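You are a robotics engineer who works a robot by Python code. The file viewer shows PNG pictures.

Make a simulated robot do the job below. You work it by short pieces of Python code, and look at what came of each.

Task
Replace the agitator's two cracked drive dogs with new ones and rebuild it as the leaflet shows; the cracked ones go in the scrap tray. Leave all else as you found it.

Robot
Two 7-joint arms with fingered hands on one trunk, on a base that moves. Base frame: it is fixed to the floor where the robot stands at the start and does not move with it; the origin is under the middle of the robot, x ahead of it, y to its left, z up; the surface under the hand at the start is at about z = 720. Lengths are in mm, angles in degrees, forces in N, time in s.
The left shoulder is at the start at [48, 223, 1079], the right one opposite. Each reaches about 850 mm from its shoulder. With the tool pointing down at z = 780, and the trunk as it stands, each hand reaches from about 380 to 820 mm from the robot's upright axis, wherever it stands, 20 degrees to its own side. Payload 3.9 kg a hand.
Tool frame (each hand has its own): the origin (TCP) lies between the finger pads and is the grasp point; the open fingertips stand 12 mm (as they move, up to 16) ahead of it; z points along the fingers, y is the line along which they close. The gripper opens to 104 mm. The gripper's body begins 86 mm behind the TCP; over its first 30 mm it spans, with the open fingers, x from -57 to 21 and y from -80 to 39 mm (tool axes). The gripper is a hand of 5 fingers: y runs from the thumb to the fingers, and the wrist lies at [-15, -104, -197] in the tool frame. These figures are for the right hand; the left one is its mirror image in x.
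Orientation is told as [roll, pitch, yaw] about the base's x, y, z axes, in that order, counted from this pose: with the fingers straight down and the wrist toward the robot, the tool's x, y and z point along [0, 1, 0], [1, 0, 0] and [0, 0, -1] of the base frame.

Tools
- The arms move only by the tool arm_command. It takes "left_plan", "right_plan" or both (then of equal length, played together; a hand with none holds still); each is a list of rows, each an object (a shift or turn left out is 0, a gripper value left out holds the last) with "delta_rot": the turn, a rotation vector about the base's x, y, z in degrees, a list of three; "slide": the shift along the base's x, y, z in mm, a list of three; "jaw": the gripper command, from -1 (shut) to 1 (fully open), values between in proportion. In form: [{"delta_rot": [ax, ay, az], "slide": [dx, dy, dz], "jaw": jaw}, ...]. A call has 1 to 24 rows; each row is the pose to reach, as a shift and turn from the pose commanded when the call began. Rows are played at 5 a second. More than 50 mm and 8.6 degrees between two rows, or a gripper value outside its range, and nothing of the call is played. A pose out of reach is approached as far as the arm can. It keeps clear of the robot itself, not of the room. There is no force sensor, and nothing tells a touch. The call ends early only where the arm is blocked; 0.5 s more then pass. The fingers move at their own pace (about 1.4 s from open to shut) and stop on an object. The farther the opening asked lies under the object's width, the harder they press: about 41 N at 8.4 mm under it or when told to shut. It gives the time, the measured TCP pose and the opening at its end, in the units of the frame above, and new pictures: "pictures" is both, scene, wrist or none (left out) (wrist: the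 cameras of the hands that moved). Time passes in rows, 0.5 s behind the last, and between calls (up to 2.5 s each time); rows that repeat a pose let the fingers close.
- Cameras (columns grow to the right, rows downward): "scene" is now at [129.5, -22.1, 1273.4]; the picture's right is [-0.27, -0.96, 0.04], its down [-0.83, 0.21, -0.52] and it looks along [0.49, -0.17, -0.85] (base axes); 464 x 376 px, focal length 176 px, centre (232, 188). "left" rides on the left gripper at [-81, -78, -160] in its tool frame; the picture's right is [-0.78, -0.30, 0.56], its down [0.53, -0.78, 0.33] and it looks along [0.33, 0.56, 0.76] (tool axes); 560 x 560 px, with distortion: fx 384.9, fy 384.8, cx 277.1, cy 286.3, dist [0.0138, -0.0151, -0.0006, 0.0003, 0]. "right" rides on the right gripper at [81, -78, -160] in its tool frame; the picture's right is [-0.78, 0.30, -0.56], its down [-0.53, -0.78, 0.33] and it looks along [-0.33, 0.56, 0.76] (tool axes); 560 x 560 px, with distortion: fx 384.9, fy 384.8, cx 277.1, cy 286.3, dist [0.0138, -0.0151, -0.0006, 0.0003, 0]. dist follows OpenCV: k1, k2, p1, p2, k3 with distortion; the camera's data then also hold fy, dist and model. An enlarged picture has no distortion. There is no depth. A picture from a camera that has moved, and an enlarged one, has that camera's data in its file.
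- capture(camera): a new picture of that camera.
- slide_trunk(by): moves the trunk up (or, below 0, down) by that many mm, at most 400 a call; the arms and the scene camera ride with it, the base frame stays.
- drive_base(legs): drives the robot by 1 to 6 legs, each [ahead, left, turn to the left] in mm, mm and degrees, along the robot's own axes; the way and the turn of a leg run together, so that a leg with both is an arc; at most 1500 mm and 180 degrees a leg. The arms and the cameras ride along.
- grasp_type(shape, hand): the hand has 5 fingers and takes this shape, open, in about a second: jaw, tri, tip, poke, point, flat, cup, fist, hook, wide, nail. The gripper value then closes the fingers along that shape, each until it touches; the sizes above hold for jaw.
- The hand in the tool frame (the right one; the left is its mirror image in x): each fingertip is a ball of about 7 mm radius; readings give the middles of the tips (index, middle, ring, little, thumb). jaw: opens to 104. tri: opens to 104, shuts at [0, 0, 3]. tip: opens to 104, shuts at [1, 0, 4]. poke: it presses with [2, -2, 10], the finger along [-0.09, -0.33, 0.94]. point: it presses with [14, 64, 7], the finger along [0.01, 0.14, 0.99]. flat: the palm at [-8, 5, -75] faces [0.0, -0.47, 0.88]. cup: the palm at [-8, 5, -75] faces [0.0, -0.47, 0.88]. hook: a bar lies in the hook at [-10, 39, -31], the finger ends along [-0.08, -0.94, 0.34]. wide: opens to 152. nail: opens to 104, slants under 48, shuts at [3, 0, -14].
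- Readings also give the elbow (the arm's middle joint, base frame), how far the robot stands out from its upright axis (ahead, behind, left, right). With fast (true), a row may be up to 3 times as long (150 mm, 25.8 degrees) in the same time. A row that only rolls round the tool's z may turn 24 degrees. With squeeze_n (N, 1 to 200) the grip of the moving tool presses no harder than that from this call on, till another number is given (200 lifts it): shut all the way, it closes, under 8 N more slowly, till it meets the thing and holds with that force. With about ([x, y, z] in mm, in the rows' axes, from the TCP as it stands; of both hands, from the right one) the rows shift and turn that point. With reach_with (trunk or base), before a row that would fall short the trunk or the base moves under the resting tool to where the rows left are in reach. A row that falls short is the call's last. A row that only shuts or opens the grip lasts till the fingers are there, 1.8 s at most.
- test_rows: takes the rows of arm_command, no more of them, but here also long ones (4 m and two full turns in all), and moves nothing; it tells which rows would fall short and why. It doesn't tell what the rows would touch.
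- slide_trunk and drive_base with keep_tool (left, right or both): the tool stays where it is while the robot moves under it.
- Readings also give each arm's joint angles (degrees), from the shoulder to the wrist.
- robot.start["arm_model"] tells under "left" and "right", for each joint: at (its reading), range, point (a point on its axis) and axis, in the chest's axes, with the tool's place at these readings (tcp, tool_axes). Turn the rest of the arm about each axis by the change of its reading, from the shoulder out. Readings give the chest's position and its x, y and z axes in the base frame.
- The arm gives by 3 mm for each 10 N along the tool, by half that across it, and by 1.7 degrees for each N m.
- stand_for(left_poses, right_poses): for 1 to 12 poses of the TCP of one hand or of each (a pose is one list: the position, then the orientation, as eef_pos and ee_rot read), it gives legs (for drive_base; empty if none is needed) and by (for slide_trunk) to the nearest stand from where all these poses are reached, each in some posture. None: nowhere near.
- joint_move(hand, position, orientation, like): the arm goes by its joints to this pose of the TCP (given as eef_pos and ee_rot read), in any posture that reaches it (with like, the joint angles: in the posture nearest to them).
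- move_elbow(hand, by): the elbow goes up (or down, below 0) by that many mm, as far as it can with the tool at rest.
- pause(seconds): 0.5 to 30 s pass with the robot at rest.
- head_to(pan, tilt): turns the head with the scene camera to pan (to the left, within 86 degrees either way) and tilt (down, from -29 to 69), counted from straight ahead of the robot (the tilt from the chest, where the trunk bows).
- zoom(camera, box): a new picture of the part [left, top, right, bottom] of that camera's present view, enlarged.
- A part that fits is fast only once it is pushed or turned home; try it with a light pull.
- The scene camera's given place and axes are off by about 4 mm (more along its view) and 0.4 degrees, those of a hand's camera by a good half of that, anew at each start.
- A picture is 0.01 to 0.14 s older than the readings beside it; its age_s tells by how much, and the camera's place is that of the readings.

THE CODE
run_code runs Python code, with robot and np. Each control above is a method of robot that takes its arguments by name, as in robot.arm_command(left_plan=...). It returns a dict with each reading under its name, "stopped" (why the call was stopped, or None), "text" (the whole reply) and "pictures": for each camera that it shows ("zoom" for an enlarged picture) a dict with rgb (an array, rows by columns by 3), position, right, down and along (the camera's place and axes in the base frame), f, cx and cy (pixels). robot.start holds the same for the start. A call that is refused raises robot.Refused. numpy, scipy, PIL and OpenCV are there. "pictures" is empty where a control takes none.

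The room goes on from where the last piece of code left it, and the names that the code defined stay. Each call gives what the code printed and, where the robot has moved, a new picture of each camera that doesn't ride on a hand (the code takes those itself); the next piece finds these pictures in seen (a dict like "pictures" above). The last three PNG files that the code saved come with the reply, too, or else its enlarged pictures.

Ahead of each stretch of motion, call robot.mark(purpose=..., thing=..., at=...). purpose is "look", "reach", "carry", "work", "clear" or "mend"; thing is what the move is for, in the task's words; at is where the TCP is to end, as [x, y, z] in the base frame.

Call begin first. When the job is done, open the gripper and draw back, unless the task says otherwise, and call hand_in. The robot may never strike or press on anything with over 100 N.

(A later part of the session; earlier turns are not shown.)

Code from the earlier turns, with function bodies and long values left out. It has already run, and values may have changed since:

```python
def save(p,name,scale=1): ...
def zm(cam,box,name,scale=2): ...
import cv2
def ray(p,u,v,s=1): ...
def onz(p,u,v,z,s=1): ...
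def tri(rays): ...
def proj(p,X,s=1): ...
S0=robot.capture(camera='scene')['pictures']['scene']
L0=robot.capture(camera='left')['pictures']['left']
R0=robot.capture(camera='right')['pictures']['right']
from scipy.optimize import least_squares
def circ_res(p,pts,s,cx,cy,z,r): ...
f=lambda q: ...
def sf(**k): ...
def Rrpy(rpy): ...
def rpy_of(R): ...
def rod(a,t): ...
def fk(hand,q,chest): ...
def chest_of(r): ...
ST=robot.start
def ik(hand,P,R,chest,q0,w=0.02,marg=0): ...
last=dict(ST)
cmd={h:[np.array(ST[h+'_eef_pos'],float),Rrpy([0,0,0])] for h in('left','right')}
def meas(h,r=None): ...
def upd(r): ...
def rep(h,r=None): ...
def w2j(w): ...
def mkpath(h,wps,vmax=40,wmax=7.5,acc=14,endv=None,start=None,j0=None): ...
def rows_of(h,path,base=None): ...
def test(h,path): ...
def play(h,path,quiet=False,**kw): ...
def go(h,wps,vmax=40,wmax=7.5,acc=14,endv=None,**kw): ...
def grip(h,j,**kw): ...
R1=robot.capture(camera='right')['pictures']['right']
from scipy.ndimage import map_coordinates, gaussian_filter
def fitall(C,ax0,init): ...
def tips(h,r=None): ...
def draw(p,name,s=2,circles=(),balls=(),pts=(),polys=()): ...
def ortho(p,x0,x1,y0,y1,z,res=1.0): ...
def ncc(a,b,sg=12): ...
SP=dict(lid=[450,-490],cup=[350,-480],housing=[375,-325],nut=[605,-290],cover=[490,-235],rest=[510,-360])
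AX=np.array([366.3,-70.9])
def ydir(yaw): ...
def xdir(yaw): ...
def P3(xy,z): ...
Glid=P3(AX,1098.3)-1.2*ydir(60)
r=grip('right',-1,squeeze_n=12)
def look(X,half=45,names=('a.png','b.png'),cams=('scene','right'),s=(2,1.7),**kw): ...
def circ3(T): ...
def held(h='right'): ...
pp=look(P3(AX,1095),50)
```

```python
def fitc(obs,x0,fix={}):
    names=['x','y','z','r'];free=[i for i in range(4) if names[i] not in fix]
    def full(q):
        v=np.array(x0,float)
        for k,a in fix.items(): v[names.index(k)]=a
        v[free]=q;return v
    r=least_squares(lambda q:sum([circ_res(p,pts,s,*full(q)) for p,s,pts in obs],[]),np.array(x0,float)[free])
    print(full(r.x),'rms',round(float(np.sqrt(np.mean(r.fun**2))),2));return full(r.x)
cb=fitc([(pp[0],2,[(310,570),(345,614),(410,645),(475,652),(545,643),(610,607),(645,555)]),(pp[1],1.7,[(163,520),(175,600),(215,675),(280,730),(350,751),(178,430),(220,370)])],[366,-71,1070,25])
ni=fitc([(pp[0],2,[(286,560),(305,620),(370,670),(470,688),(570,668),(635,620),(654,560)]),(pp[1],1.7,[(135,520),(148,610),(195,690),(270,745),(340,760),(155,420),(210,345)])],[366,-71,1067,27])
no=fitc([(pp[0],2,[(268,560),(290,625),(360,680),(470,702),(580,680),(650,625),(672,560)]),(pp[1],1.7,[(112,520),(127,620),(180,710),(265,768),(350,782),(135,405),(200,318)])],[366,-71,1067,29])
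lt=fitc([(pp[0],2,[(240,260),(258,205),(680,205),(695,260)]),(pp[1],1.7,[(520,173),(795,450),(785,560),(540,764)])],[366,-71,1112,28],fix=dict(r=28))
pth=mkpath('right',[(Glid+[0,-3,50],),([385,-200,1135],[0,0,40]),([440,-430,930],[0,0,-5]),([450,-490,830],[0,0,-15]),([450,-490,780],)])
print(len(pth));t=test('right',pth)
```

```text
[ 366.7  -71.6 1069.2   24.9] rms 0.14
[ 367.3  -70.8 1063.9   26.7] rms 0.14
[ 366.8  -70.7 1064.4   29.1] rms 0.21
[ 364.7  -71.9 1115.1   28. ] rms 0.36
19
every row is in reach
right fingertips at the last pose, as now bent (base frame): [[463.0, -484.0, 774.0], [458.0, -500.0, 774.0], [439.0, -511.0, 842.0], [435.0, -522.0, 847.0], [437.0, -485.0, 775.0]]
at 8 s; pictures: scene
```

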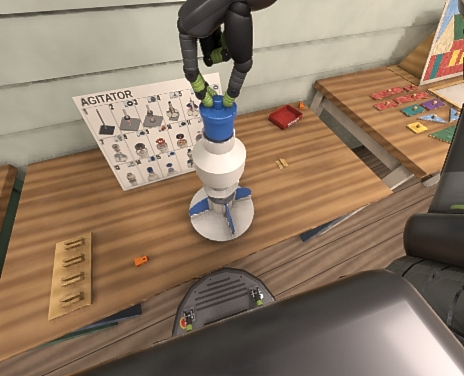

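```python
robot.mark(purpose='carry',thing='dispenser cup with its lid',at=[440,-480,776])
go('right',[(Glid+[0,-3,50],),([385,-200,1135],[0,0,40]),([432,-425,930],[0,0,-5]),([440,-480,830],[0,0,-15]),([440,-480,776],)],endv=4);held()
pp=look([440,-480,745],60)
```

```text
right t 13.2 stop None pos [ 438.8 -479.8  777.1] rot [0.2, -0.1, -15.0] err [-1.2  0.2  1.1] w 10.1 q [83.8, 91.3, -95.8, 111.4, -127.4, 44.6, -127.0]
held: tool [ 0.7 -0.9] r 6.6 z [4.1 3.2 2.8] base [ 438.1 -478.9  773.7]
at 13 s; pictures: scene, a.png, b.png
```

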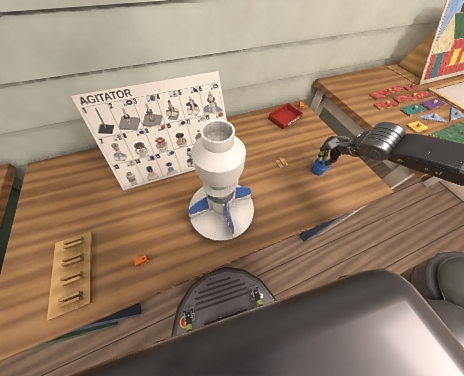

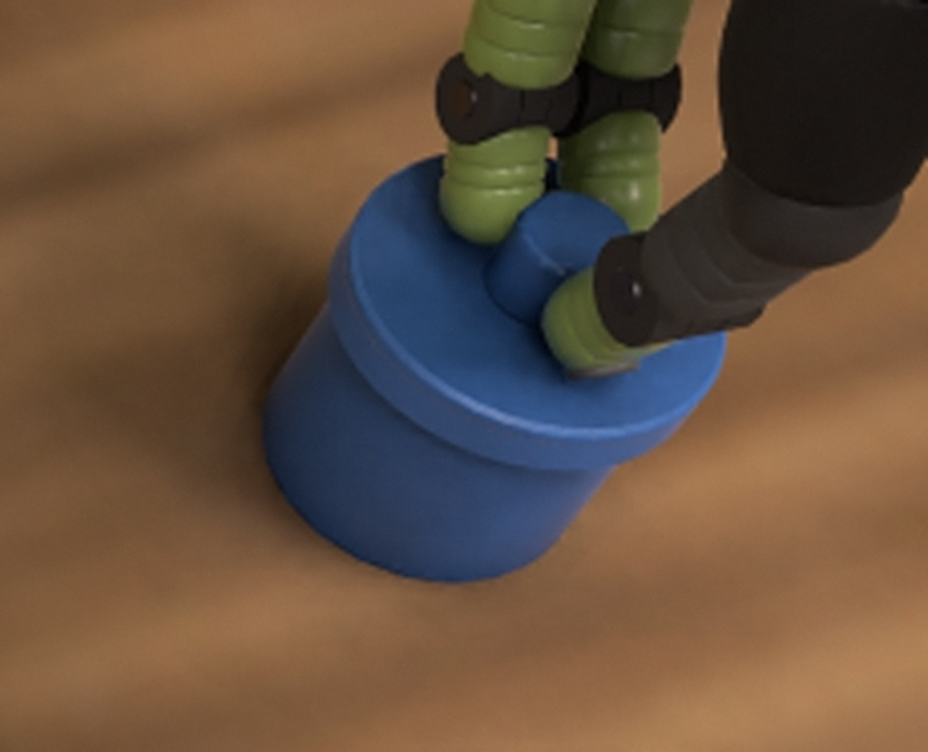

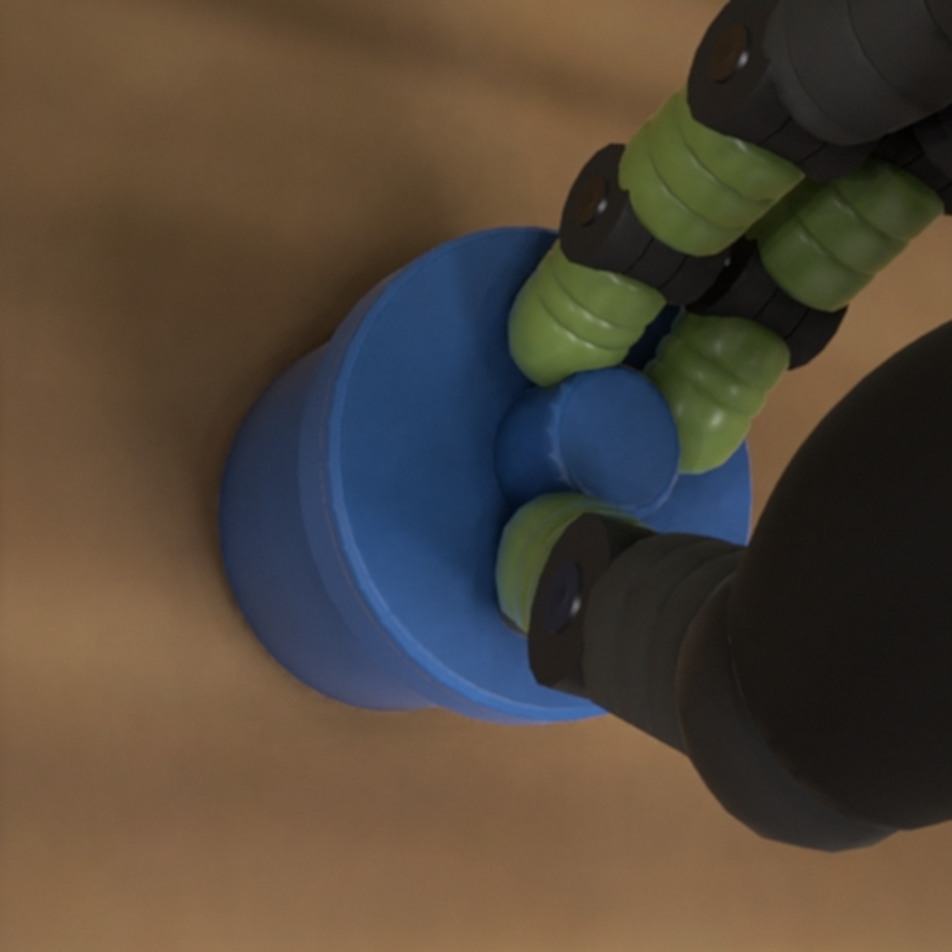

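```python
cb=fitc([(pp[0],2,[(263,430),(280,490),(330,543),(400,575),(450,581),(510,570),(555,535)]),(pp[1],1.7,[(219,520),(232,590),(275,660),(330,697),(380,710),(230,450),(270,385)])],[440,-480,721,25])
cb=fitc([(pp[1],1.7,[(219,520),(232,590),(275,660),(330,697),(380,710),(230,450),(270,385)])],[440,-480,721,25],fix=dict(r=25))
LOG={'cup_pick':(Glid.copy(),60),'cup_put':(cmd['right'][0].copy(),-15,meas('right')[0])}
pp2=look(P3(AX,1040),75,cams=('scene',),s=(2.4,))
```

```text
[ 437.1 -477.9  727.2   24.2] rms 0.16
[ 438.8 -480.8  720.8   25. ] rms 0.04
at 13 s; pictures: a.png
```

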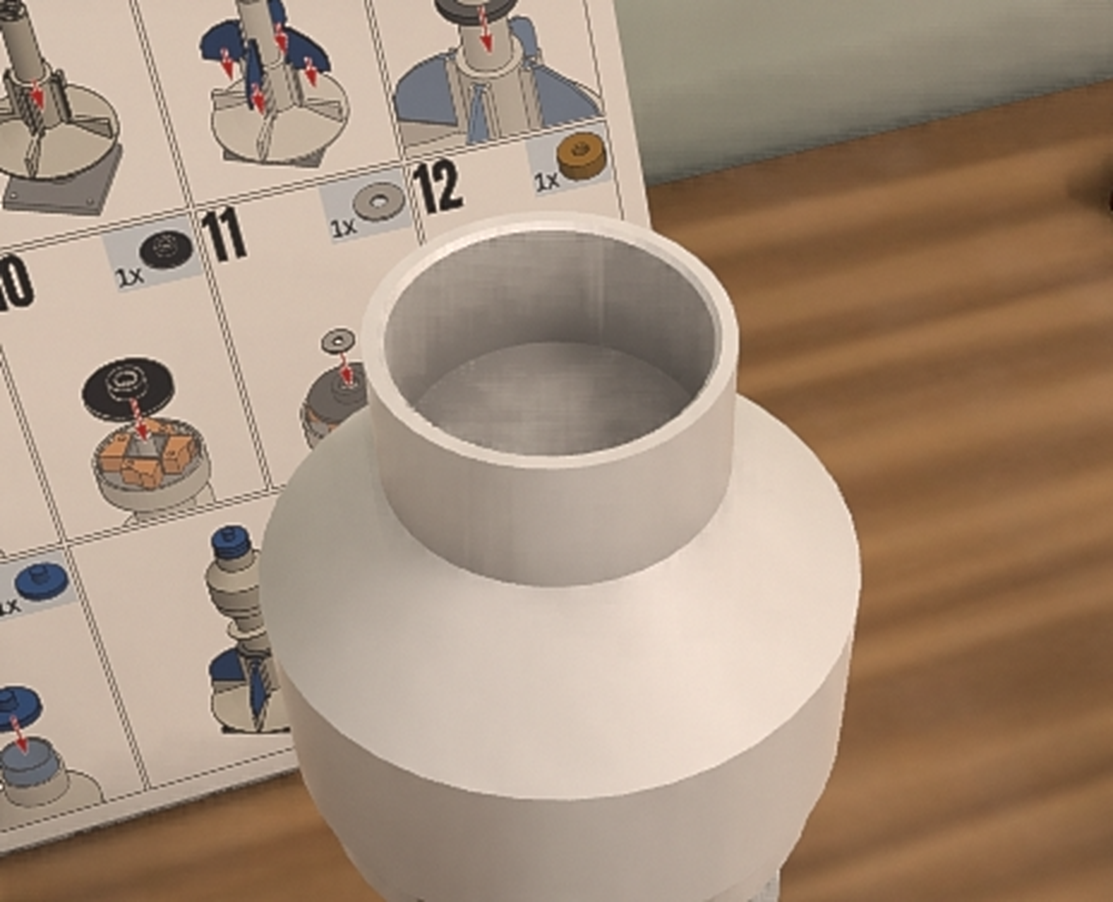

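```python
robot.mark(purpose='clear',thing='dispenser cup with its lid',at=[440,-480,810])
grip('right',w2j(34),quiet=True)
Gh=P3(AX,1057.5)+0.3*ydir(60)
robot.mark(purpose='reach',thing='agitator top housing',at=list(Gh))
go('right',[([440,-480,825],[0,0,-15],w2j(40)),([430,-420,940],[0,0,-3],w2j(60)),([388,-200,1105],[0,0,40],w2j(82)),(Gh+[0,-2,50],[0,0,60],w2j(82)),(Gh,)],endv=6)
pp=look(P3(AX,1050),55)
```

```text
right t 19.5 stop None pos [ 367.4  -68.  1053.9] rot [0.1, 0.0, 60.0] err [ 0.9  2.6 -3.6] w 82.4 q [106.9, 45.4, -65.6, 124.1, -80.5, 77.1, -156.1]
at 20 s; pictures: scene, a.png, b.png
```

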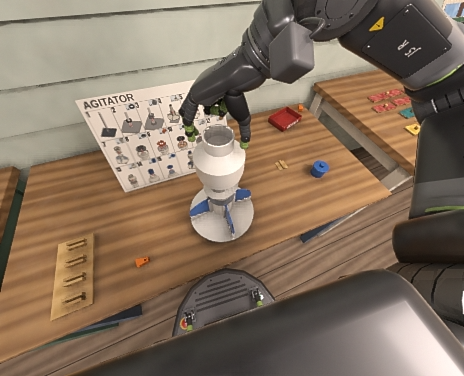

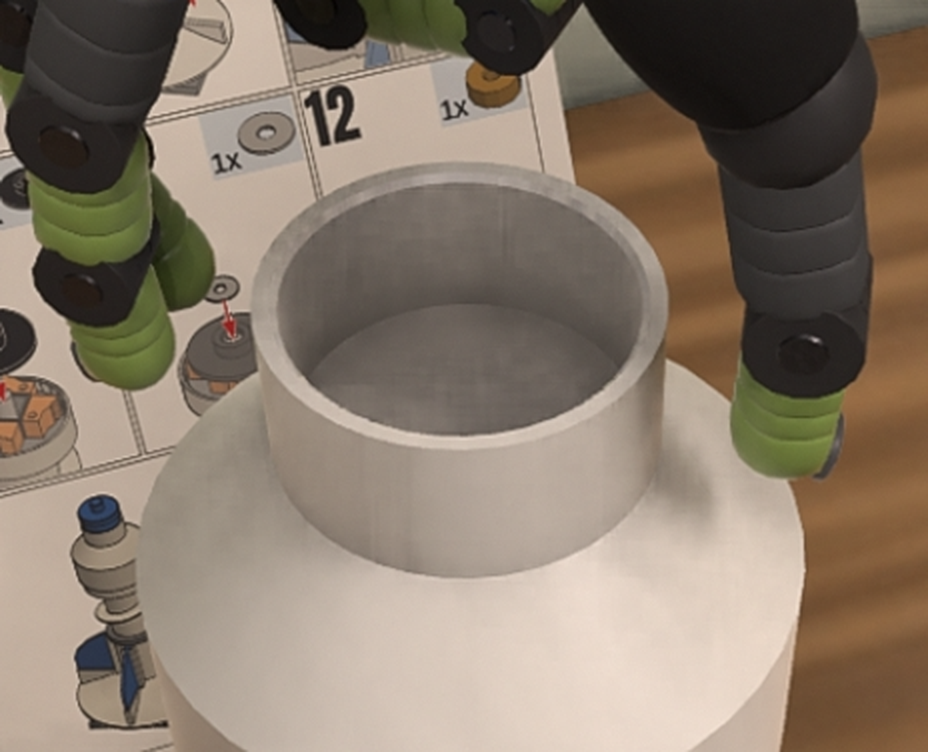

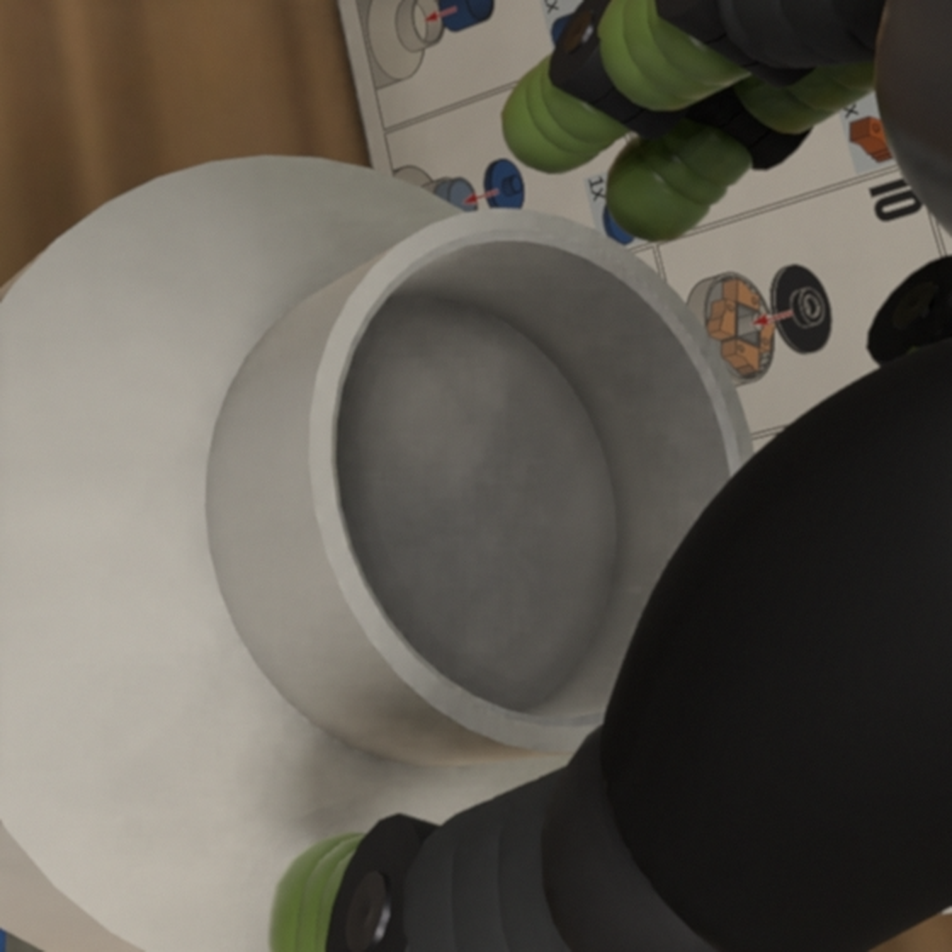

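```python
print(last['text'])
no=fitc([(pp[0],2,[(251,310),(275,375),(350,430),(460,449),(570,428),(645,372),(668,305),(640,235),(560,177),(460,161),(360,180),(280,240)]),(pp[1],1.7,[(309,450),(325,560),(385,665),(470,735),(540,753),(335,325),(400,240),(500,209),(600,232),(700,325),(752,440)])],[366,-71,1067,29])
no=fitc([(pp[1],1.7,[(309,450),(325,560),(385,665),(470,735),(540,753),(335,325),(400,240),(500,209),(600,232),(700,325),(752,440)])],[366,-71,1067,29],fix=dict(r=29.5))
nb=fitc([(pp[0],2,[(285,490),(340,548),(400,570),(465,578),(540,567),(600,537),(650,475)]),(pp[1],1.7,[(206,490),(222,595),(280,695),(370,755),(440,765),(220,400),(260,335)])],[366,-71,1040,29])
print(tips('right'))
```

```text
clock: 19.5
left_eef_pos: [478.9, 105.7, 1271.3]
left_ee_rot: [-0.1, 0.0, 0.0]
left_gripper_width: 103.7
left_shape: jaw
left_fingertips: [[-5.9, 58.0, 3.4], [11.2, 58.8, 4.3], [28.2, 59.2, 0.5], [43.4, 57.1, -19.2], [-0.3, -59.3, 1.7]]
left_joint angles: [129.8, 21.9, -62.0, 77.9, 79.9, -114.8, 52.7]
left_elbow: [300.6, 328.6, 1262.8]
right_eef_pos: [367.4, -68.0, 1053.9]
right_ee_rot: [0.1, 0.0, 60.0]
right_gripper_width: 82.4
right_shape: tri
right_fingertips: [[9.1, 47.7, 4.2], [-8.8, 49.0, 4.0], [-25.2, -7.8, -55.5], [-37.0, -7.6, -61.8], [-0.4, -49.1, 3.9]]
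right_joint angles: [106.9, 45.4, -65.6, 124.1, -80.5, 77.1, -156.1]
right_elbow: [285.0, -443.2, 1135.8]
right joints allow a turn about the tool's z of: [330.0, -10.0]
trunk travel left (down, up): [-199.0, 193.0]
robot x, y, heading: [3.7, -1.2, 0.3]
stands out: [556.0, 412.0, 408.0, 517.0]
chest position: [6.8, -0.6, 1089.6]
chest axes: [[0.9922, 0.0001, -0.1244], [0.0, 1.0, 0.0004], [0.1244, -0.0004, 0.9922]]
head pan, tilt: [-15.8, 51.3]
[ 368.7  -71.8 1062.1   29.8] rms 0.47
[ 366.7  -72.7 1064.7   29.5] rms 0.16
[ 368.4  -71.5 1037.7   30.1] rms 0.45
[[ 383.4  -22.1 1049.7]
 [ 399.5  -30.  1049.9]
 [ 385.4  -87.4 1109.4]
 [ 395.7  -93.1 1115.6]
 [ 343.2 -110.7 1050. ]]
at 20 s; pictures: none, as the robot has not moved
```

```python
def camM(p): return np.array([p['right'],p['down'],p['along']],float).T
EXT={}
for h,p in(('right',R0),('left',L0)):
    P,R=meas(h,ST);EXT[h]=(R.T@(p['position']-P),R.T@camM(p));print(EXT[h][0])
def tcp_of(p,h='right'):
    R=camM(p)@EXT[h][1].T;return p['position']-R@EXT[h][0],R
for p in (R1,pp[1]):
    P,R=tcp_of(p);print(P,rpy_of(R))
r=robot.capture(camera='right');print(r['text'],tcp_of(r['pictures']['right'])[0])
print(cmd['right'][0])
P,T,_=fk('right',last['right_joint angles'],chest_of(last));print(P)
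```

```text
[  80.8  -76.6 -158.9]
[ -81.2  -77.9 -158.7]
[ 363.7  -73.  1157.1] [ 0.1  0.1 59.9]
[ 366.4  -71.7 1056.3] [ 0.2  0.1 60.1]
taken [ 366.4  -71.7 1056.3]
[ 366.4  -70.6 1057.5]
[ 365.7  -68.3 1055.3]
at 20 s; pictures: none, as the robot has not moved
```

```python
EXT['right']=(np.array([81,-78,-160.]),EXT['right'][1]);EXT['left']=(np.array([-81,-78,-160.]),EXT['left'][1])
def now(h='right'):
    p=robot.capture(camera=h)['pictures'][h];P,R=tcp_of(p,h);print('settled',P,rpy_of(R),'err',P-cmd[h][0]);return P,R
off=np.array([1.0,0,-2.4]);cmd['right'][0]=cmd['right'][0]+off
LOG['cup_pick']=(LOG['cup_pick'][0]+off,60);LOG['cup_put']=(LOG['cup_put'][0]+off,-15)
Gh=cmd['right'][0].copy();LOG['h_pick']=(Gh.copy(),60)
grip('right',-1,squeeze_n=20);held();now()
robot.mark(purpose='carry',thing='agitator top housing',at=[375,-325,800])
go('right',[(Gh+[0,0,22],)],acc=4);held();now()
pp=look(P3(AX,1000),90)
```

```text
right t 21.3 stop None pos [ 367.3  -68.  1054.2] rot [0.1, 0.0, 60.0] err [-0.1  2.6 -0.9] w 53.9 q [106.9, 45.4, -65.6, 124.1, -80.5, 77.2, -156.1]
held: tool [-2.4 -2. ] r 28.5 z [4.6 3.9 3. ] base [ 368.4  -70.9 1050.4]
settled [ 367.2  -70.6 1055.6] [ 0.2  0.1 60.1] err [-0.2  0.1  0.5]
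right t 22.7 stop None pos [ 368.   -67.7 1076.1] rot [0.1, 0.0, 60.0] err [ 0.6  2.9 -1. ] w 47.3 q [109.2, 44.2, -64.0, 121.5, -77.8, 79.5, -156.5]
held: tool [ 2.3 -0.4] r 26.3 z [3.9 4.5 3.4] base [ 365.8  -66.9 1072.2]
settled [ 368.6  -70.  1077.2] [ 0.1 -0.1 60. ] err [1.2 0.6 0.1]
at 23 s; pictures: scene, a.png, b.png
```

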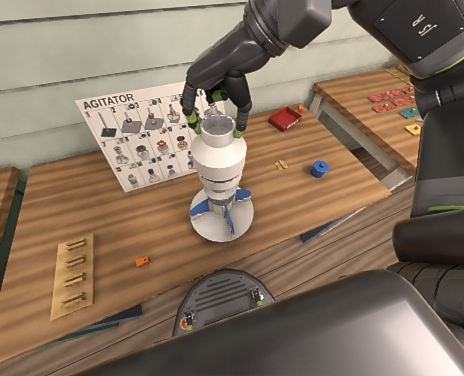

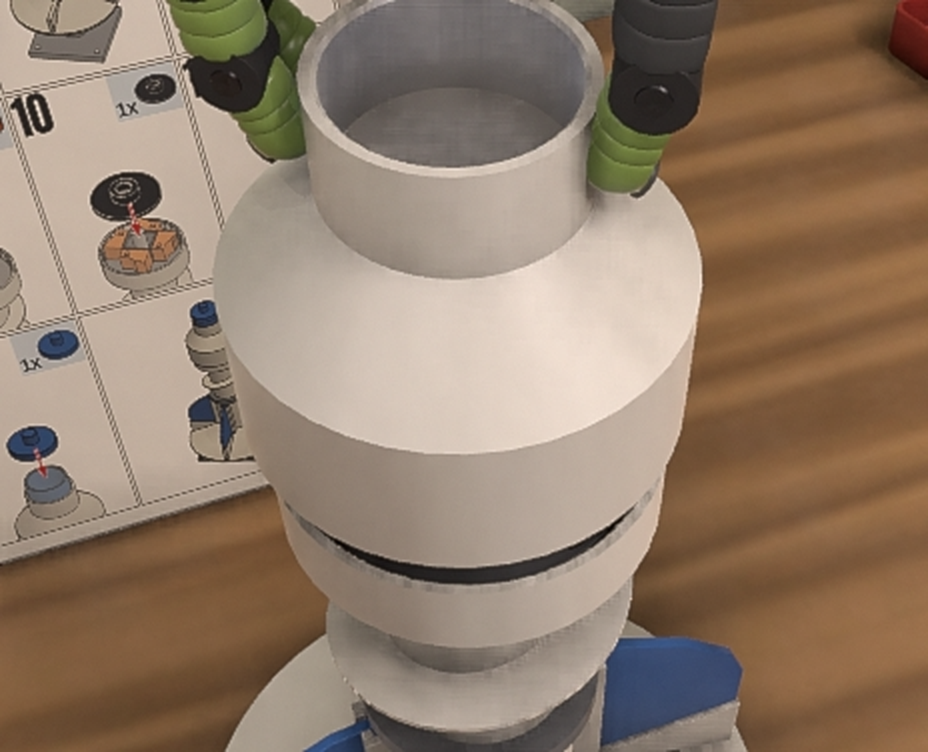

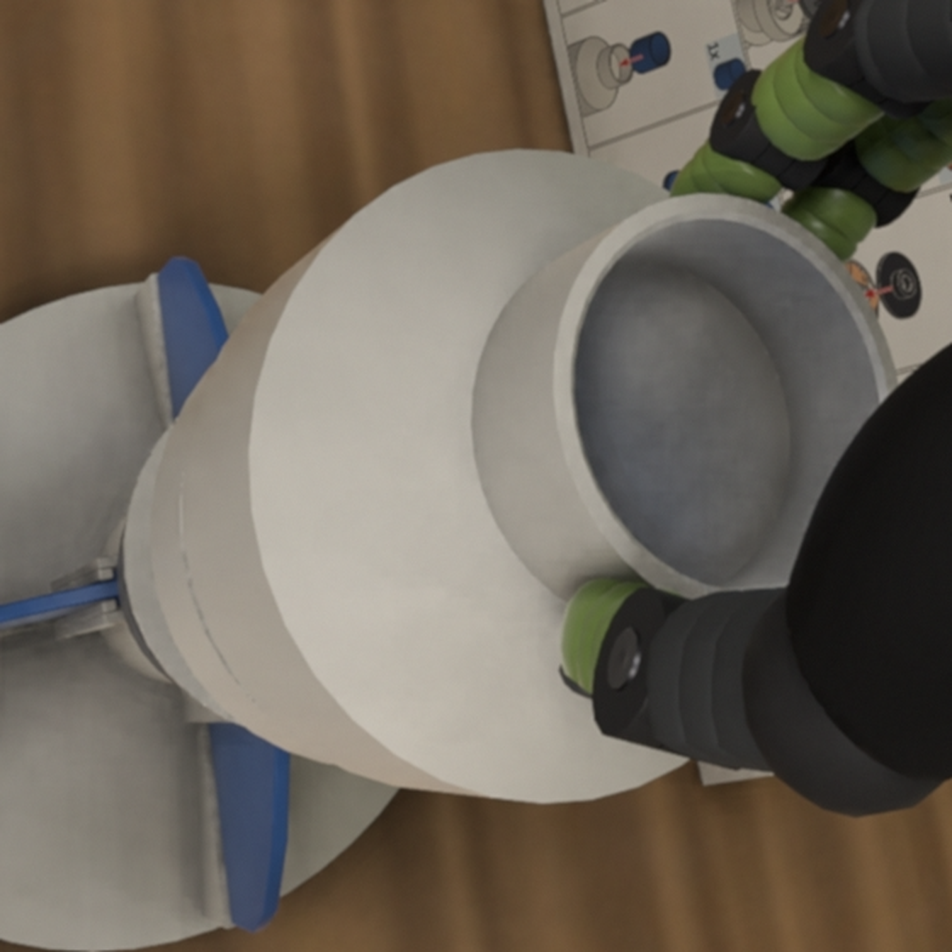

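```python
sh=fitc([(pp[0],2,[(213,275),(235,360),(310,425),(450,454),(560,437),(650,390),(703,275),(680,205),(240,200)]),(pp[1],1.7,[(249,455),(262,575),(325,690),(430,780),(545,803),(640,787),(262,360),(330,240),(420,172),(525,149),(620,168)])],[366,-71,1037,53])
hb=fitc([(pp[0],2,[(280,490),(330,535),(400,562),(470,569),(550,555),(620,518),(660,475)])],[366,-71,998,53],fix=dict(r=sh[3]))
rg=fitc([(pp[0],2,[(290,515),(330,553),(400,580),(470,587),(550,575),(620,537),(655,497)])],[366,-71,977,53],fix=dict(x=366.8,y=-71.2))
rb=fitc([(pp[0],2,[(300,570),(340,610),(400,638),(475,647),(550,635),(620,595),(650,555)])],[366,-71,957,53],fix=dict(x=366.8,y=-71.2))
wp=[(Gh+[0,0,70],),(Gh+[5,-50,88],[0,0,52]),([385,-230,1100],[0,0,25]),([385,-325,900],[0,0,0]),([385,-325,801],)]
pth=mkpath('right',wp,endv=4);print(len(pth));t=test('right',pth)
print(np.array([p[0] for p in pth]))
```

```text
[ 369.   -71.4 1034.4   54. ] rms 0.38
[373.9 -72.9 986.1  54. ] rms 0.11
[366.8 -71.2 986.5  52.3] rms 0.32
[366.8 -71.2 959.2  51.8] rms 0.57
21
every row is in reach
right fingertips at the last pose, as now bent (base frame): [[416.0, -315.0, 797.0], [417.0, -332.0, 797.0], [379.0, -349.0, 865.0], [379.0, -361.0, 871.0], [351.0, -324.0, 798.0]]
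[[ 367.4  -70.6 1085.6]
 [ 367.4  -70.6 1107.2]
 [ 368.7  -83.1 1135. ]
 [ 372.5 -120.8 1143.1]
 [ 376.7 -154.4 1138.5]
 [ 380.8 -183.5 1128.1]
 [ 384.  -210.8 1113.4]
 [ 385.  -238.6 1092.5]
 [ 385.  -263.8 1063. ]
 [ 385.  -284.7 1030.1]
 [ 385.  -301.9  995.2]
 [ 385.  -314.7  960.8]
 [ 385.  -322.4  928.7]
 [ 385.  -325.   899.6]
 [ 385.  -325.   874.2]
 [ 385.  -325.   852.5]
 [ 385.  -325.   834.7]
 [ 385.  -325.   820.6]
 [ 385.  -325.   810.3]
 [ 385.  -325.   803.8]
 [ 385.  -325.   801. ]]
at 23 s; pictures: scene
```

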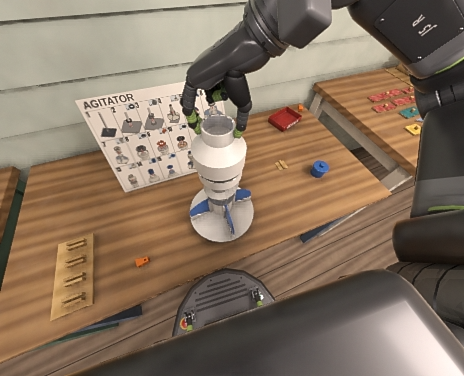

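```python
robot.mark(purpose='carry',thing='agitator top housing',at=[385,-325,801])
play('right',pth);held();now()
pp=look([385,-325,750],80,names=('b.png','c.png'))
pp2=look(P3(AX,1000),65,cams=('scene',),s=(2.4,))
```

```text
right t 27.2 stop None pos [ 385.5 -324.5  802.1] rot [-0.1, 0.2, 0.0] err [0.5 0.5 1.1] w 47.1 q [78.3, 87.9, -90.7, 135.9, -138.2, 56.2, -116.7]
held: tool [ 2.3 -0.4] r 26.3 z [3.9 4.5 2.7] base [ 385.1 -322.2  798.4]
settled [ 386.3 -324.9  801.7] [-0.   0.4  0.3] err [1.3 0.1 0.7]
at 27 s; pictures: scene, b.png, c.png, a.png
```

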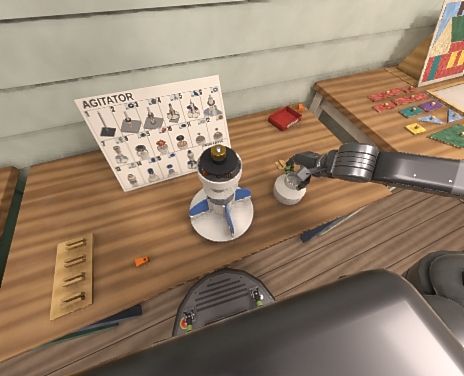

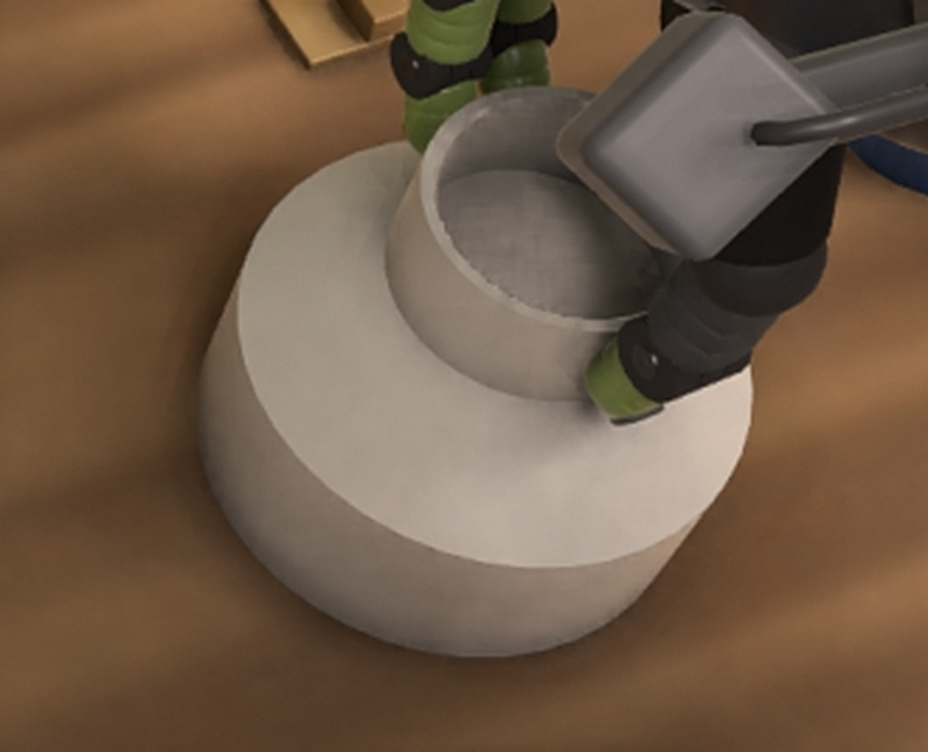

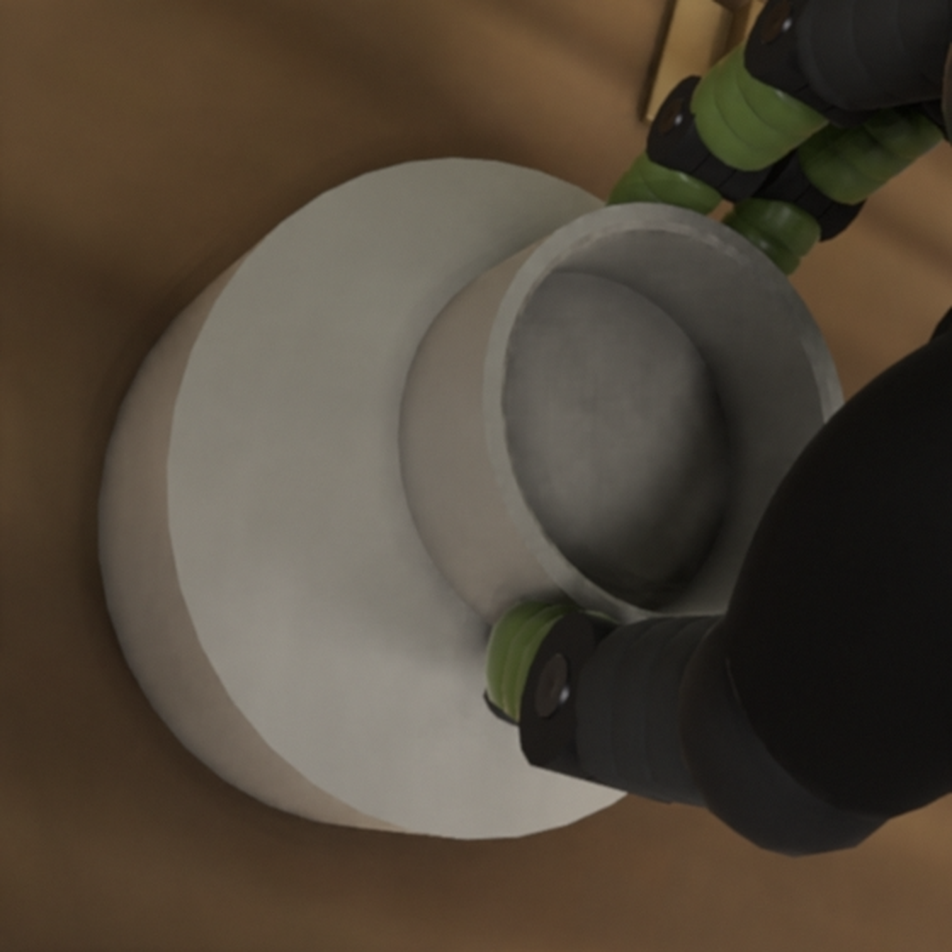

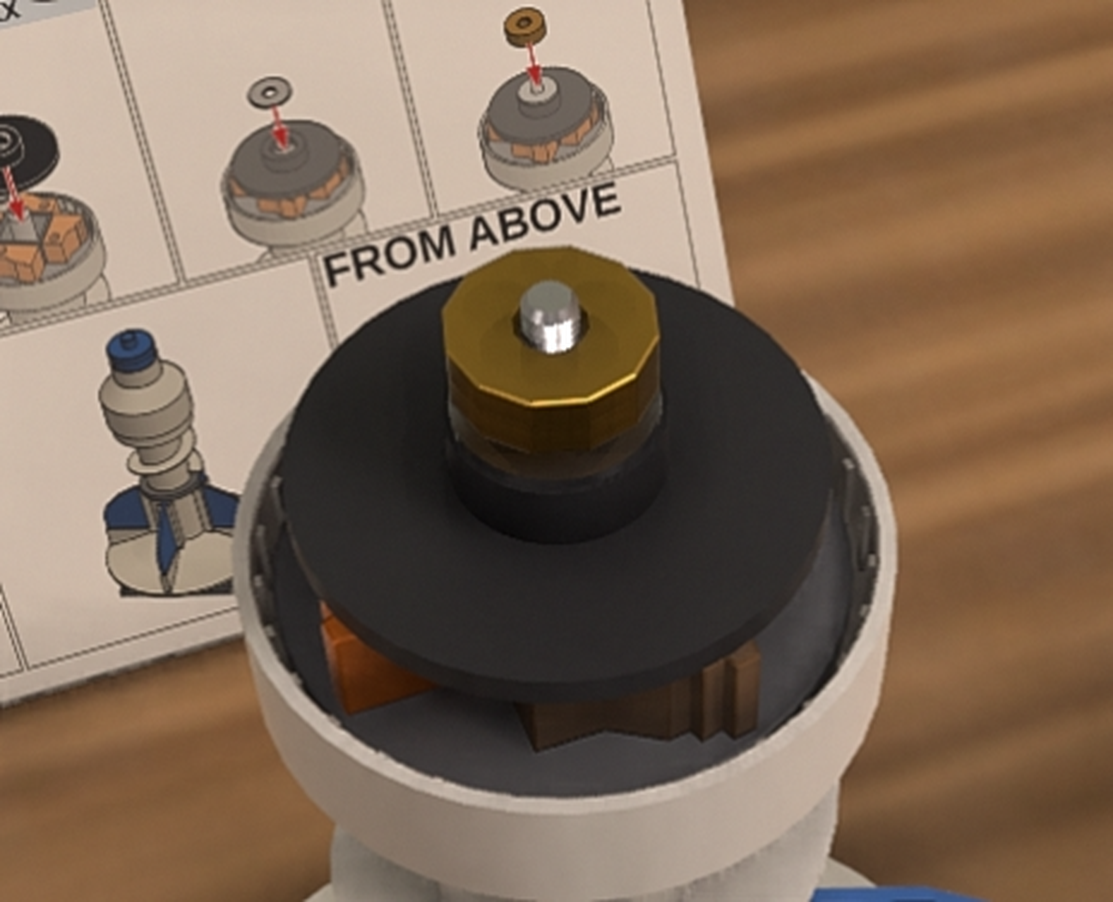

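```python
hb=fitc([(pp[0],2,[(197,410),(215,495),(280,580),(380,640),(480,657),(570,640),(630,600)]),(pp[1],1.7,[(98,520),(112,620),(170,730),(260,802),(330,825),(112,430),(150,350)])],[385,-325,721,53])
sh=fitc([(pp[1],1.7,[(167,490),(185,600),(245,720),(350,810),(470,840),(580,818),(185,375),(250,250),(350,178),(460,157),(560,178)])],[385,-325,760,53],fix=dict(r=53.5))
hb=fitc([(pp[1],1.7,[(98,520),(112,620),(170,730),(260,802),(330,825),(112,430),(150,350)])],[385,-325,721,53],fix=dict(r=53.5))
LOG['h_put']=(cmd['right'][0].copy(),0)
pN=pp2[0];AX=np.array([366.8,-71.2])
F=dict(x=AX[0],y=AX[1])
for n,pts,i in (('nuttop',[(442,320),(452,363),(481,389),(532,403),(587,398),(634,372),(658,335),(655,296),(624,263),(571,246),(516,250),(467,276)],(1020,15)),
  ('studtop',[(520,299),(530,314),(550,320),(570,313),(580,298),(568,284),(548,280),(530,286)],(1028,4)),
  ('nutbot',[(455,412),(487,442),(535,453),(588,448),(634,423)],(1010,15)),
  ('washer',[(450,430),(490,472),(555,490),(620,470),(660,420)],(1005,16)),
  ('bossbot',[(452,490),(490,528),(555,544),(620,527),(662,480)],(998,16)),
  ('covertop',[(283,485),(320,590),(420,660),(560,681),(700,648),(800,560),(833,470),(800,365),(720,298),(400,300),(310,385)],(998,43)),
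  ('ringtop',[(232,560),(270,680),(400,785),(560,814),(720,780),(850,670),(897,545),(860,420)],(985,52))):
    print(n,end=' ');fitc([(pN,2.4,pts)],[0,0,*i],fix=F)
pp3=look(P3(AX,1015),22,cams=('scene',),s=(2.4,))
```

```text
[ 381.7 -323.2  728.7   51.9] rms 0.24
[ 384.4 -325.2  761.2   53.5] rms 0.21
[ 384.1 -325.1  722.8   53.5] rms 0.04
nuttop [ 366.8  -71.2 1025.6   14.7] rms 0.32
studtop [ 366.8  -71.2 1029.9    3.8] rms 0.22
nutbot [ 366.8  -71.2 1017.    15.7] rms 0.47
washer [ 366.8  -71.2 1009.    15.1] rms 0.3
bossbot [366.8 -71.2 998.1  15.9] rms 0.36
covertop [366.8 -71.2 997.7  39.9] rms 0.49
ringtop [366.8 -71.2 981.3  50.3] rms 0.65
at 27 s; pictures: a.png
```

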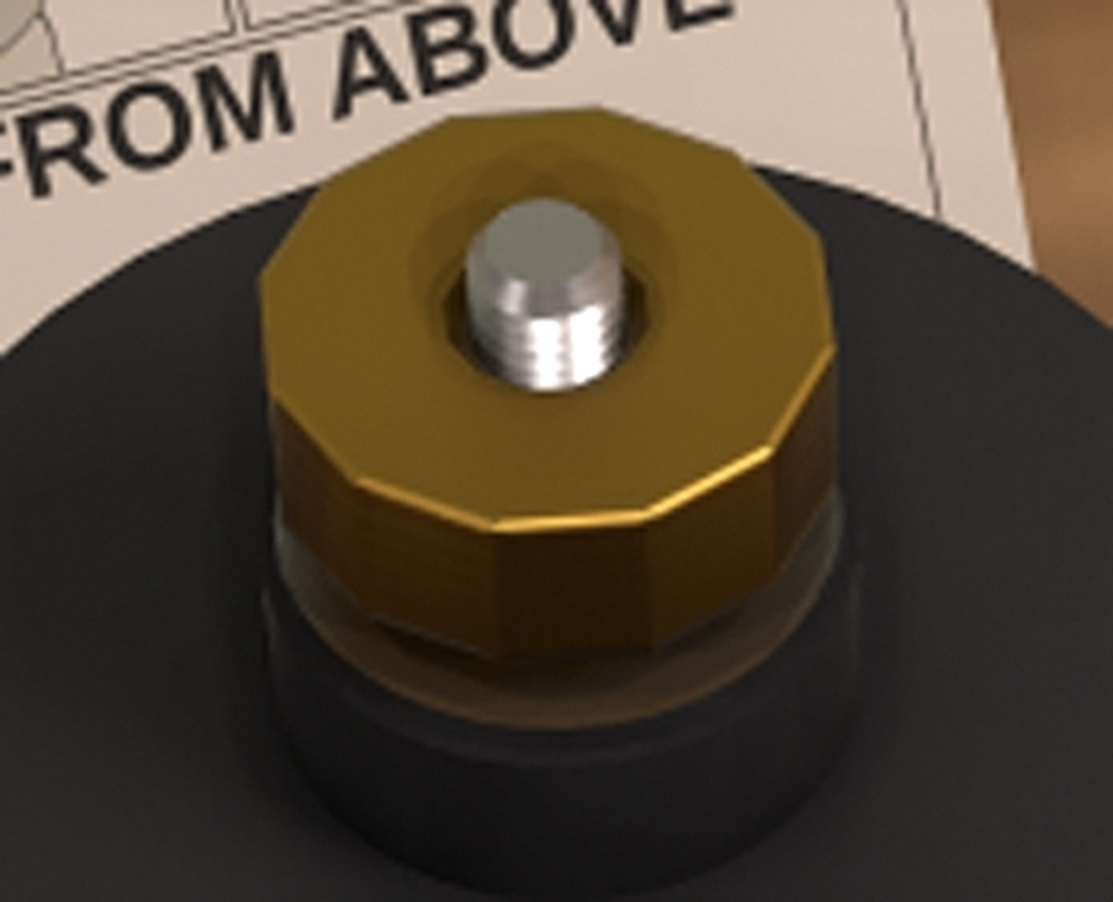

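```python
Gn=P3(AX,1024.3)
for y0 in (-30,-60,-90,-120):
    wp=[([385,-325,860],[0,0,0],w2j(78)),([378,-230,1040],[0,0,y0*0.3],w2j(60)),(Gn+[0,-5,50],[0,0,y0],w2j(50)),(Gn,)]
    pth=mkpath('right',wp);print(y0,len(pth));t=test('right',pth)
CH=chest_of(last);q=np.array([106.9,45.4,-65.6,124.1,-80.5,77.2,-156.1])
for yaw in range(60,-200,-20):
    q,e=ik('right',Gn,Rrpy([0,0,yaw]),CH,q,marg=3);pts=fk('right',q,CH)[2];print(yaw,q,round(e,1),pts[3],pts[5])
```

```text
-30 15
every row is in reach
right fingertips at the last pose, as now bent (base frame): [[398.0, -78.0, 1020.0], [390.0, -93.0, 1020.0], [351.0, -90.0, 1089.0], [343.0, -99.0, 1094.0], [338.0, -52.0, 1021.0]]
-60 17
every row is in reach
right fingertips at the last pose, as now bent (base frame): [[390.0, -92.0, 1020.0], [376.0, -102.0, 1020.0], [343.0, -79.0, 1089.0], [332.0, -83.0, 1094.0], [350.0, -40.0, 1021.0]]
-90 20
every row is in reach
right fingertips at the last pose, as now bent (base frame): [[376.0, -101.0, 1020.0], [359.0, -102.0, 1020.0], [342.0, -66.0, 1089.0], [330.0, -64.0, 1094.0], [368.0, -36.0, 1021.0]]
-120 23
every row is in reach
right fingertips at the last pose, as now bent (base frame): [[359.0, -101.0, 1020.0], [344.0, -94.0, 1020.0], [347.0, -54.0, 1089.0], [338.0, -46.0, 1094.0], [384.0, -41.0, 1021.0]]
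60 [ 103.6   47.1  -67.4  127.   -84.1   74.7 -156.2] 0.0 [ 280.3 -450.1 1118.1] [ 327.6 -169.2 1221.6]
40 [ 107.7   44.8  -69.9  131.8  -93.8   81.  -129.9] 0.0 [ 286.2 -440.4 1136. ] [ 296.4 -149.9 1221.6]
20 [ 112.4   39.5  -73.3  133.8  -99.    91.3 -105.2] 0.0 [ 300.1 -416.4 1159.4] [ 273.8 -121.  1221.6]
0 [116.7  32.5 -77.1 132.7 -98.7 102.3 -82.4] 0.0 [ 314.8 -382.2 1184.2] [ 262.4  -86.2 1221.6]
-20 [119.8  25.4 -80.8 128.6 -94.2 111.6 -61.5] 0.0 [ 325.6 -345.6 1204.2] [ 263.5  -49.5 1221.6]
-40 [127.9  19.8 -90.  122.3 -84.1 112.  -42.6] 0.0 [ 316.6 -315.  1245.2] [ 277.2  -15.5 1221.6]
-60 [133.   14.7 -97.3 114.9 -73.3 112.  -27.1] 0.0 [ 308.2 -287.1 1270.6] [ 301.7   11.8 1221.6]
-80 [ 135.8   10.9 -103.4  107.2  -62.5  112.   -13.5] 0.0 [ 302.8 -265.8 1283.8] [ 334.    29.1 1221.5]
-100 [ 136.8    8.6 -108.4  100.   -52.2  112.    -0.4] 0.0 [ 301.4 -253.2 1287.9] [ 370.3   34.3 1221.5]
-120 [ 136.8    8.  -112.6   94.   -42.4  111.3   13. ] 0.0 [ 302.6 -250.4 1286.7] [ 406.2   26.8 1221.5]
-140 [ 136.9    8.9 -116.7   89.9  -33.1  108.7   26.4] 0.0 [ 302.5 -256.2 1286. ] [ 437.3    7.4 1221.5]
-160 [ 137.6   11.3 -120.7   88.2  -24.6  103.8   39.8] 0.0 [ 299.5 -270.  1287. ] [ 459.9  -21.4 1221.5]
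-180 [ 139.2   14.7 -124.7   89.2  -17.4   96.4   52.8] 0.0 [ 291.8 -290.3 1290.8] [ 471.4  -56.3 1221.5]
at 27 s; pictures: scene
```

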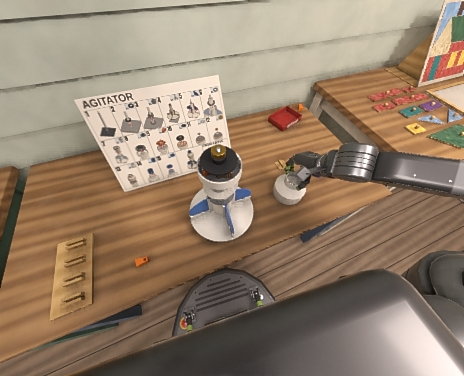

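```python
robot.mark(purpose='clear',thing='agitator top housing',at=[385,-325,860])
play('right',[(np.array([385,-325,799.5]),Rrpy([0,0,0]),-1),(np.array([385,-325,799.5]),Rrpy([0,0,0]),w2j(78))],quiet=True)
LOG['h_put']=(cmd['right'][0].copy(),0)
robot.mark(purpose='reach',thing='brass nut',at=list(Gn))
wp=[([385,-325,860],[0,0,0],w2j(78)),([378,-230,1040],[0,0,-27],w2j(60)),(Gn+[0,-5,50],[0,0,-90],w2j(50)),(Gn,)]
go('right',wp,endv=5);now()
pp=look(P3(AX,1015),40)
```

```text
right t 34.3 stop None pos [ 366.7  -69.4 1023.3] rot [0.1, 0.1, -90.1] err [-0.1  1.8 -1. ] w 51.1 q [143.4, 6.9, -113.5, 103.6, -53.0, 105.2, -11.4]
settled [ 367.8  -70.1 1023. ] [  0.    0.1 -90. ] err [ 1.   1.1 -1.3]
at 34 s; pictures: scene, a.png, b.png
```

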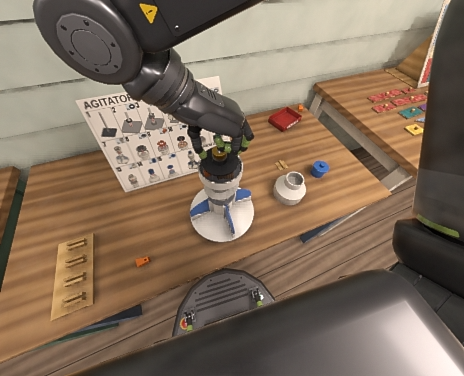

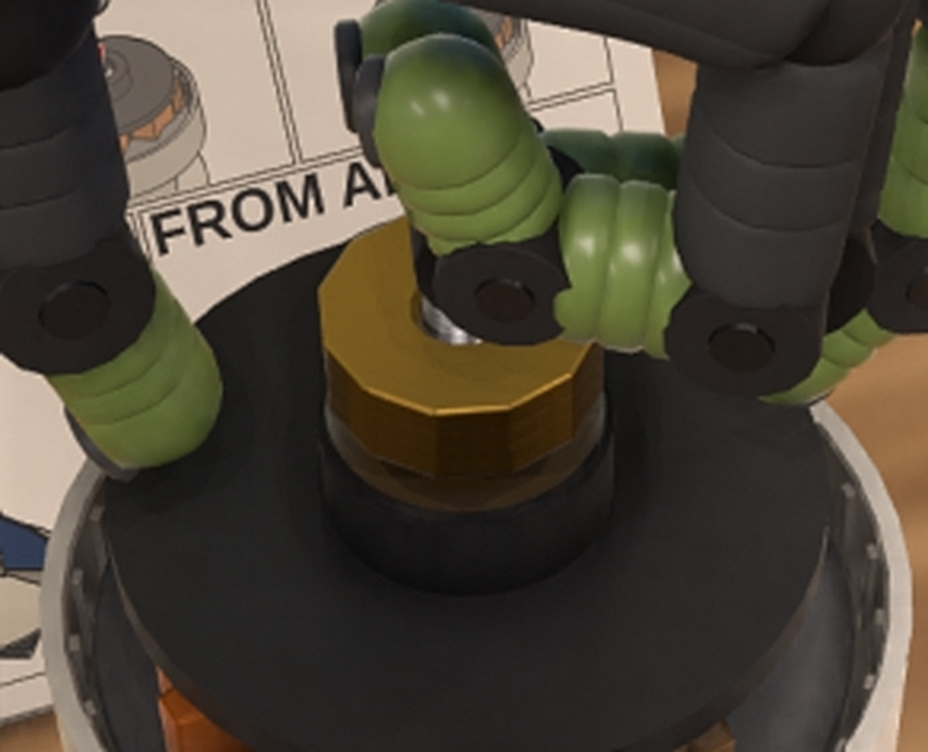

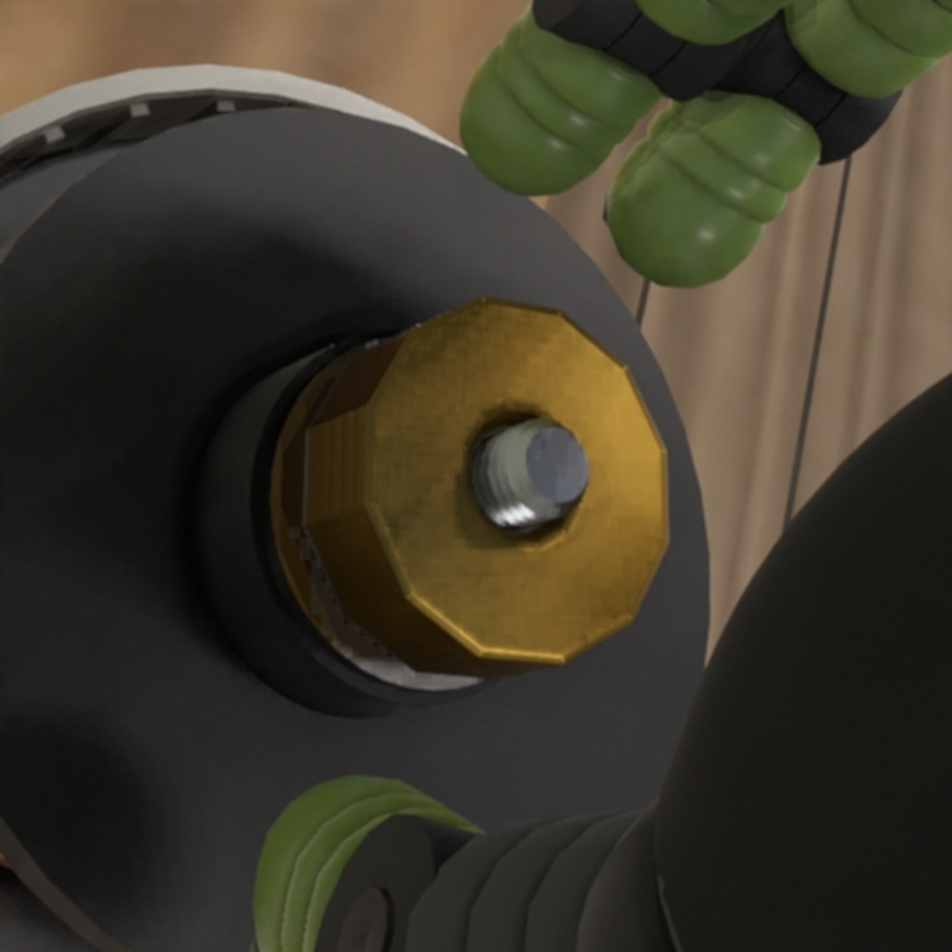

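```python
nh=[(484,296),(563,311),(628,366),(667,449),(668,541),(633,618),(564,663),(481,658),(408,597),(367,508),(368,406),(414,327)]
ns=[(318,296),(324,352),(366,391),(434,414),(510,410),(571,379),(346,247)]
nt=fitc([(pp[1],1.7,nh),(pp[0],2,ns)],[366,-71,1025,15])
nt2=fitc([(pp[1],1.7,nh),(pp3[0],2.4,[(258,280),(272,395),(355,485),(494,530),(648,520),(772,458),(835,350),(822,240),(737,152),(600,106),(450,118),(325,182)])],[366,-71,1025,15])
nt3=fitc([(pp[1],1.7,nh)],[366,-71,1025,15],fix=dict(r=15))
a=[np.degrees(np.arctan2(*(onz(pp[1],u,v,nt[2],1.7)-nt[:3])[[1,0]]))%30 for u,v in nh];print(np.array(a))
ct=fitc([(pp[1],1.7,[(10,250),(150,143),(300,107),(430,137),(560,225),(660,370),(709,570)]),(pp[0],2,[(103,520),(200,318),(826,500),(300,255)])],[366,-71,998,40])
st=fitc([(pp[1],1.7,[(556,426),(580,442),(588,470),(578,495),(560,503),(537,490),(526,462),(535,435)]),(pp3[0],2.4,[(485,240),(500,212),(545,198),(590,212),(603,240),(585,272),(545,283),(503,270)])],[366,-71,1030,3])
```

```text
[ 367.4  -69.7 1024.    14.7] rms 0.66
[ 367.6  -70.1 1024.2   15. ] rms 0.8
[ 367.   -69.4 1023.4   15. ] rms 0.08
[7.1 5.4 4.9 4.5 4.2 5.1 5.2 6.5 7.7 9.6 8.9 7.2]
[367.4 -70.  996.3  39.5] rms 0.61
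[ 367.7  -70.1 1029.4    3.1] rms 0.83
at 34 s; pictures: none, as the robot has not moved
```

```python
AX=np.array([366.4,-70.9])
def turn(h,xy,z0,z1,y0,y1,j,step=22):
    n=int(np.ceil(abs(y1-y0)/step))
    return [(P3(xy,z0+(z1-z0)*(i+1)/n),Rrpy([0,0,y0+(y1-y0)*(i+1)/n]),j) for i in range(n)]
robot.mark(purpose='work',thing='brass nut (unscrew)',at=[366.4,-70.9,1025])
play('right',[(P3(AX,1024.3),Rrpy([0,0,-90]),-1)],squeeze_n=20);held()
try:
    play('right',turn('right',AX,1024.3,1025.3,-90,60,-1));held();now()
except robot.Refused as e: print('refused',e)
pp=look(P3(AX,1015),40)
```

```text
right t 36.5 stop None pos [ 366.1  -68.6 1025. ] rot [0.0, -0.1, -90.2] err [-0.3  2.3  0.7] w 19.9 q [143.5, 6.9, -113.4, 103.6, -52.9, 105.3, -11.3]
held: tool [-0.9  0.2] r 11.6 z [3.2 3.8 2.7] base [ 365.2  -68.8 1021.8]
right t 38.4 stop None pos [ 367.5  -70.  1026.8] rot [-0.5, -0.5, 60.1] err [1.1 0.9 1.5] w 19.7 q [123.2, 49.7, -89.8, 127.5, -77.8, 60.4, -158.2]
held: tool [-0.6  0.2] r 11.5 z [3.2 4.1 2.7] base [ 368.1  -70.1 1023.5]
settled [ 368.8  -70.5 1024.8] [-0.3 -0.3 60.3] err [ 2.4  0.4 -0.5]
at 38 s; pictures: scene, a.png, b.png
```

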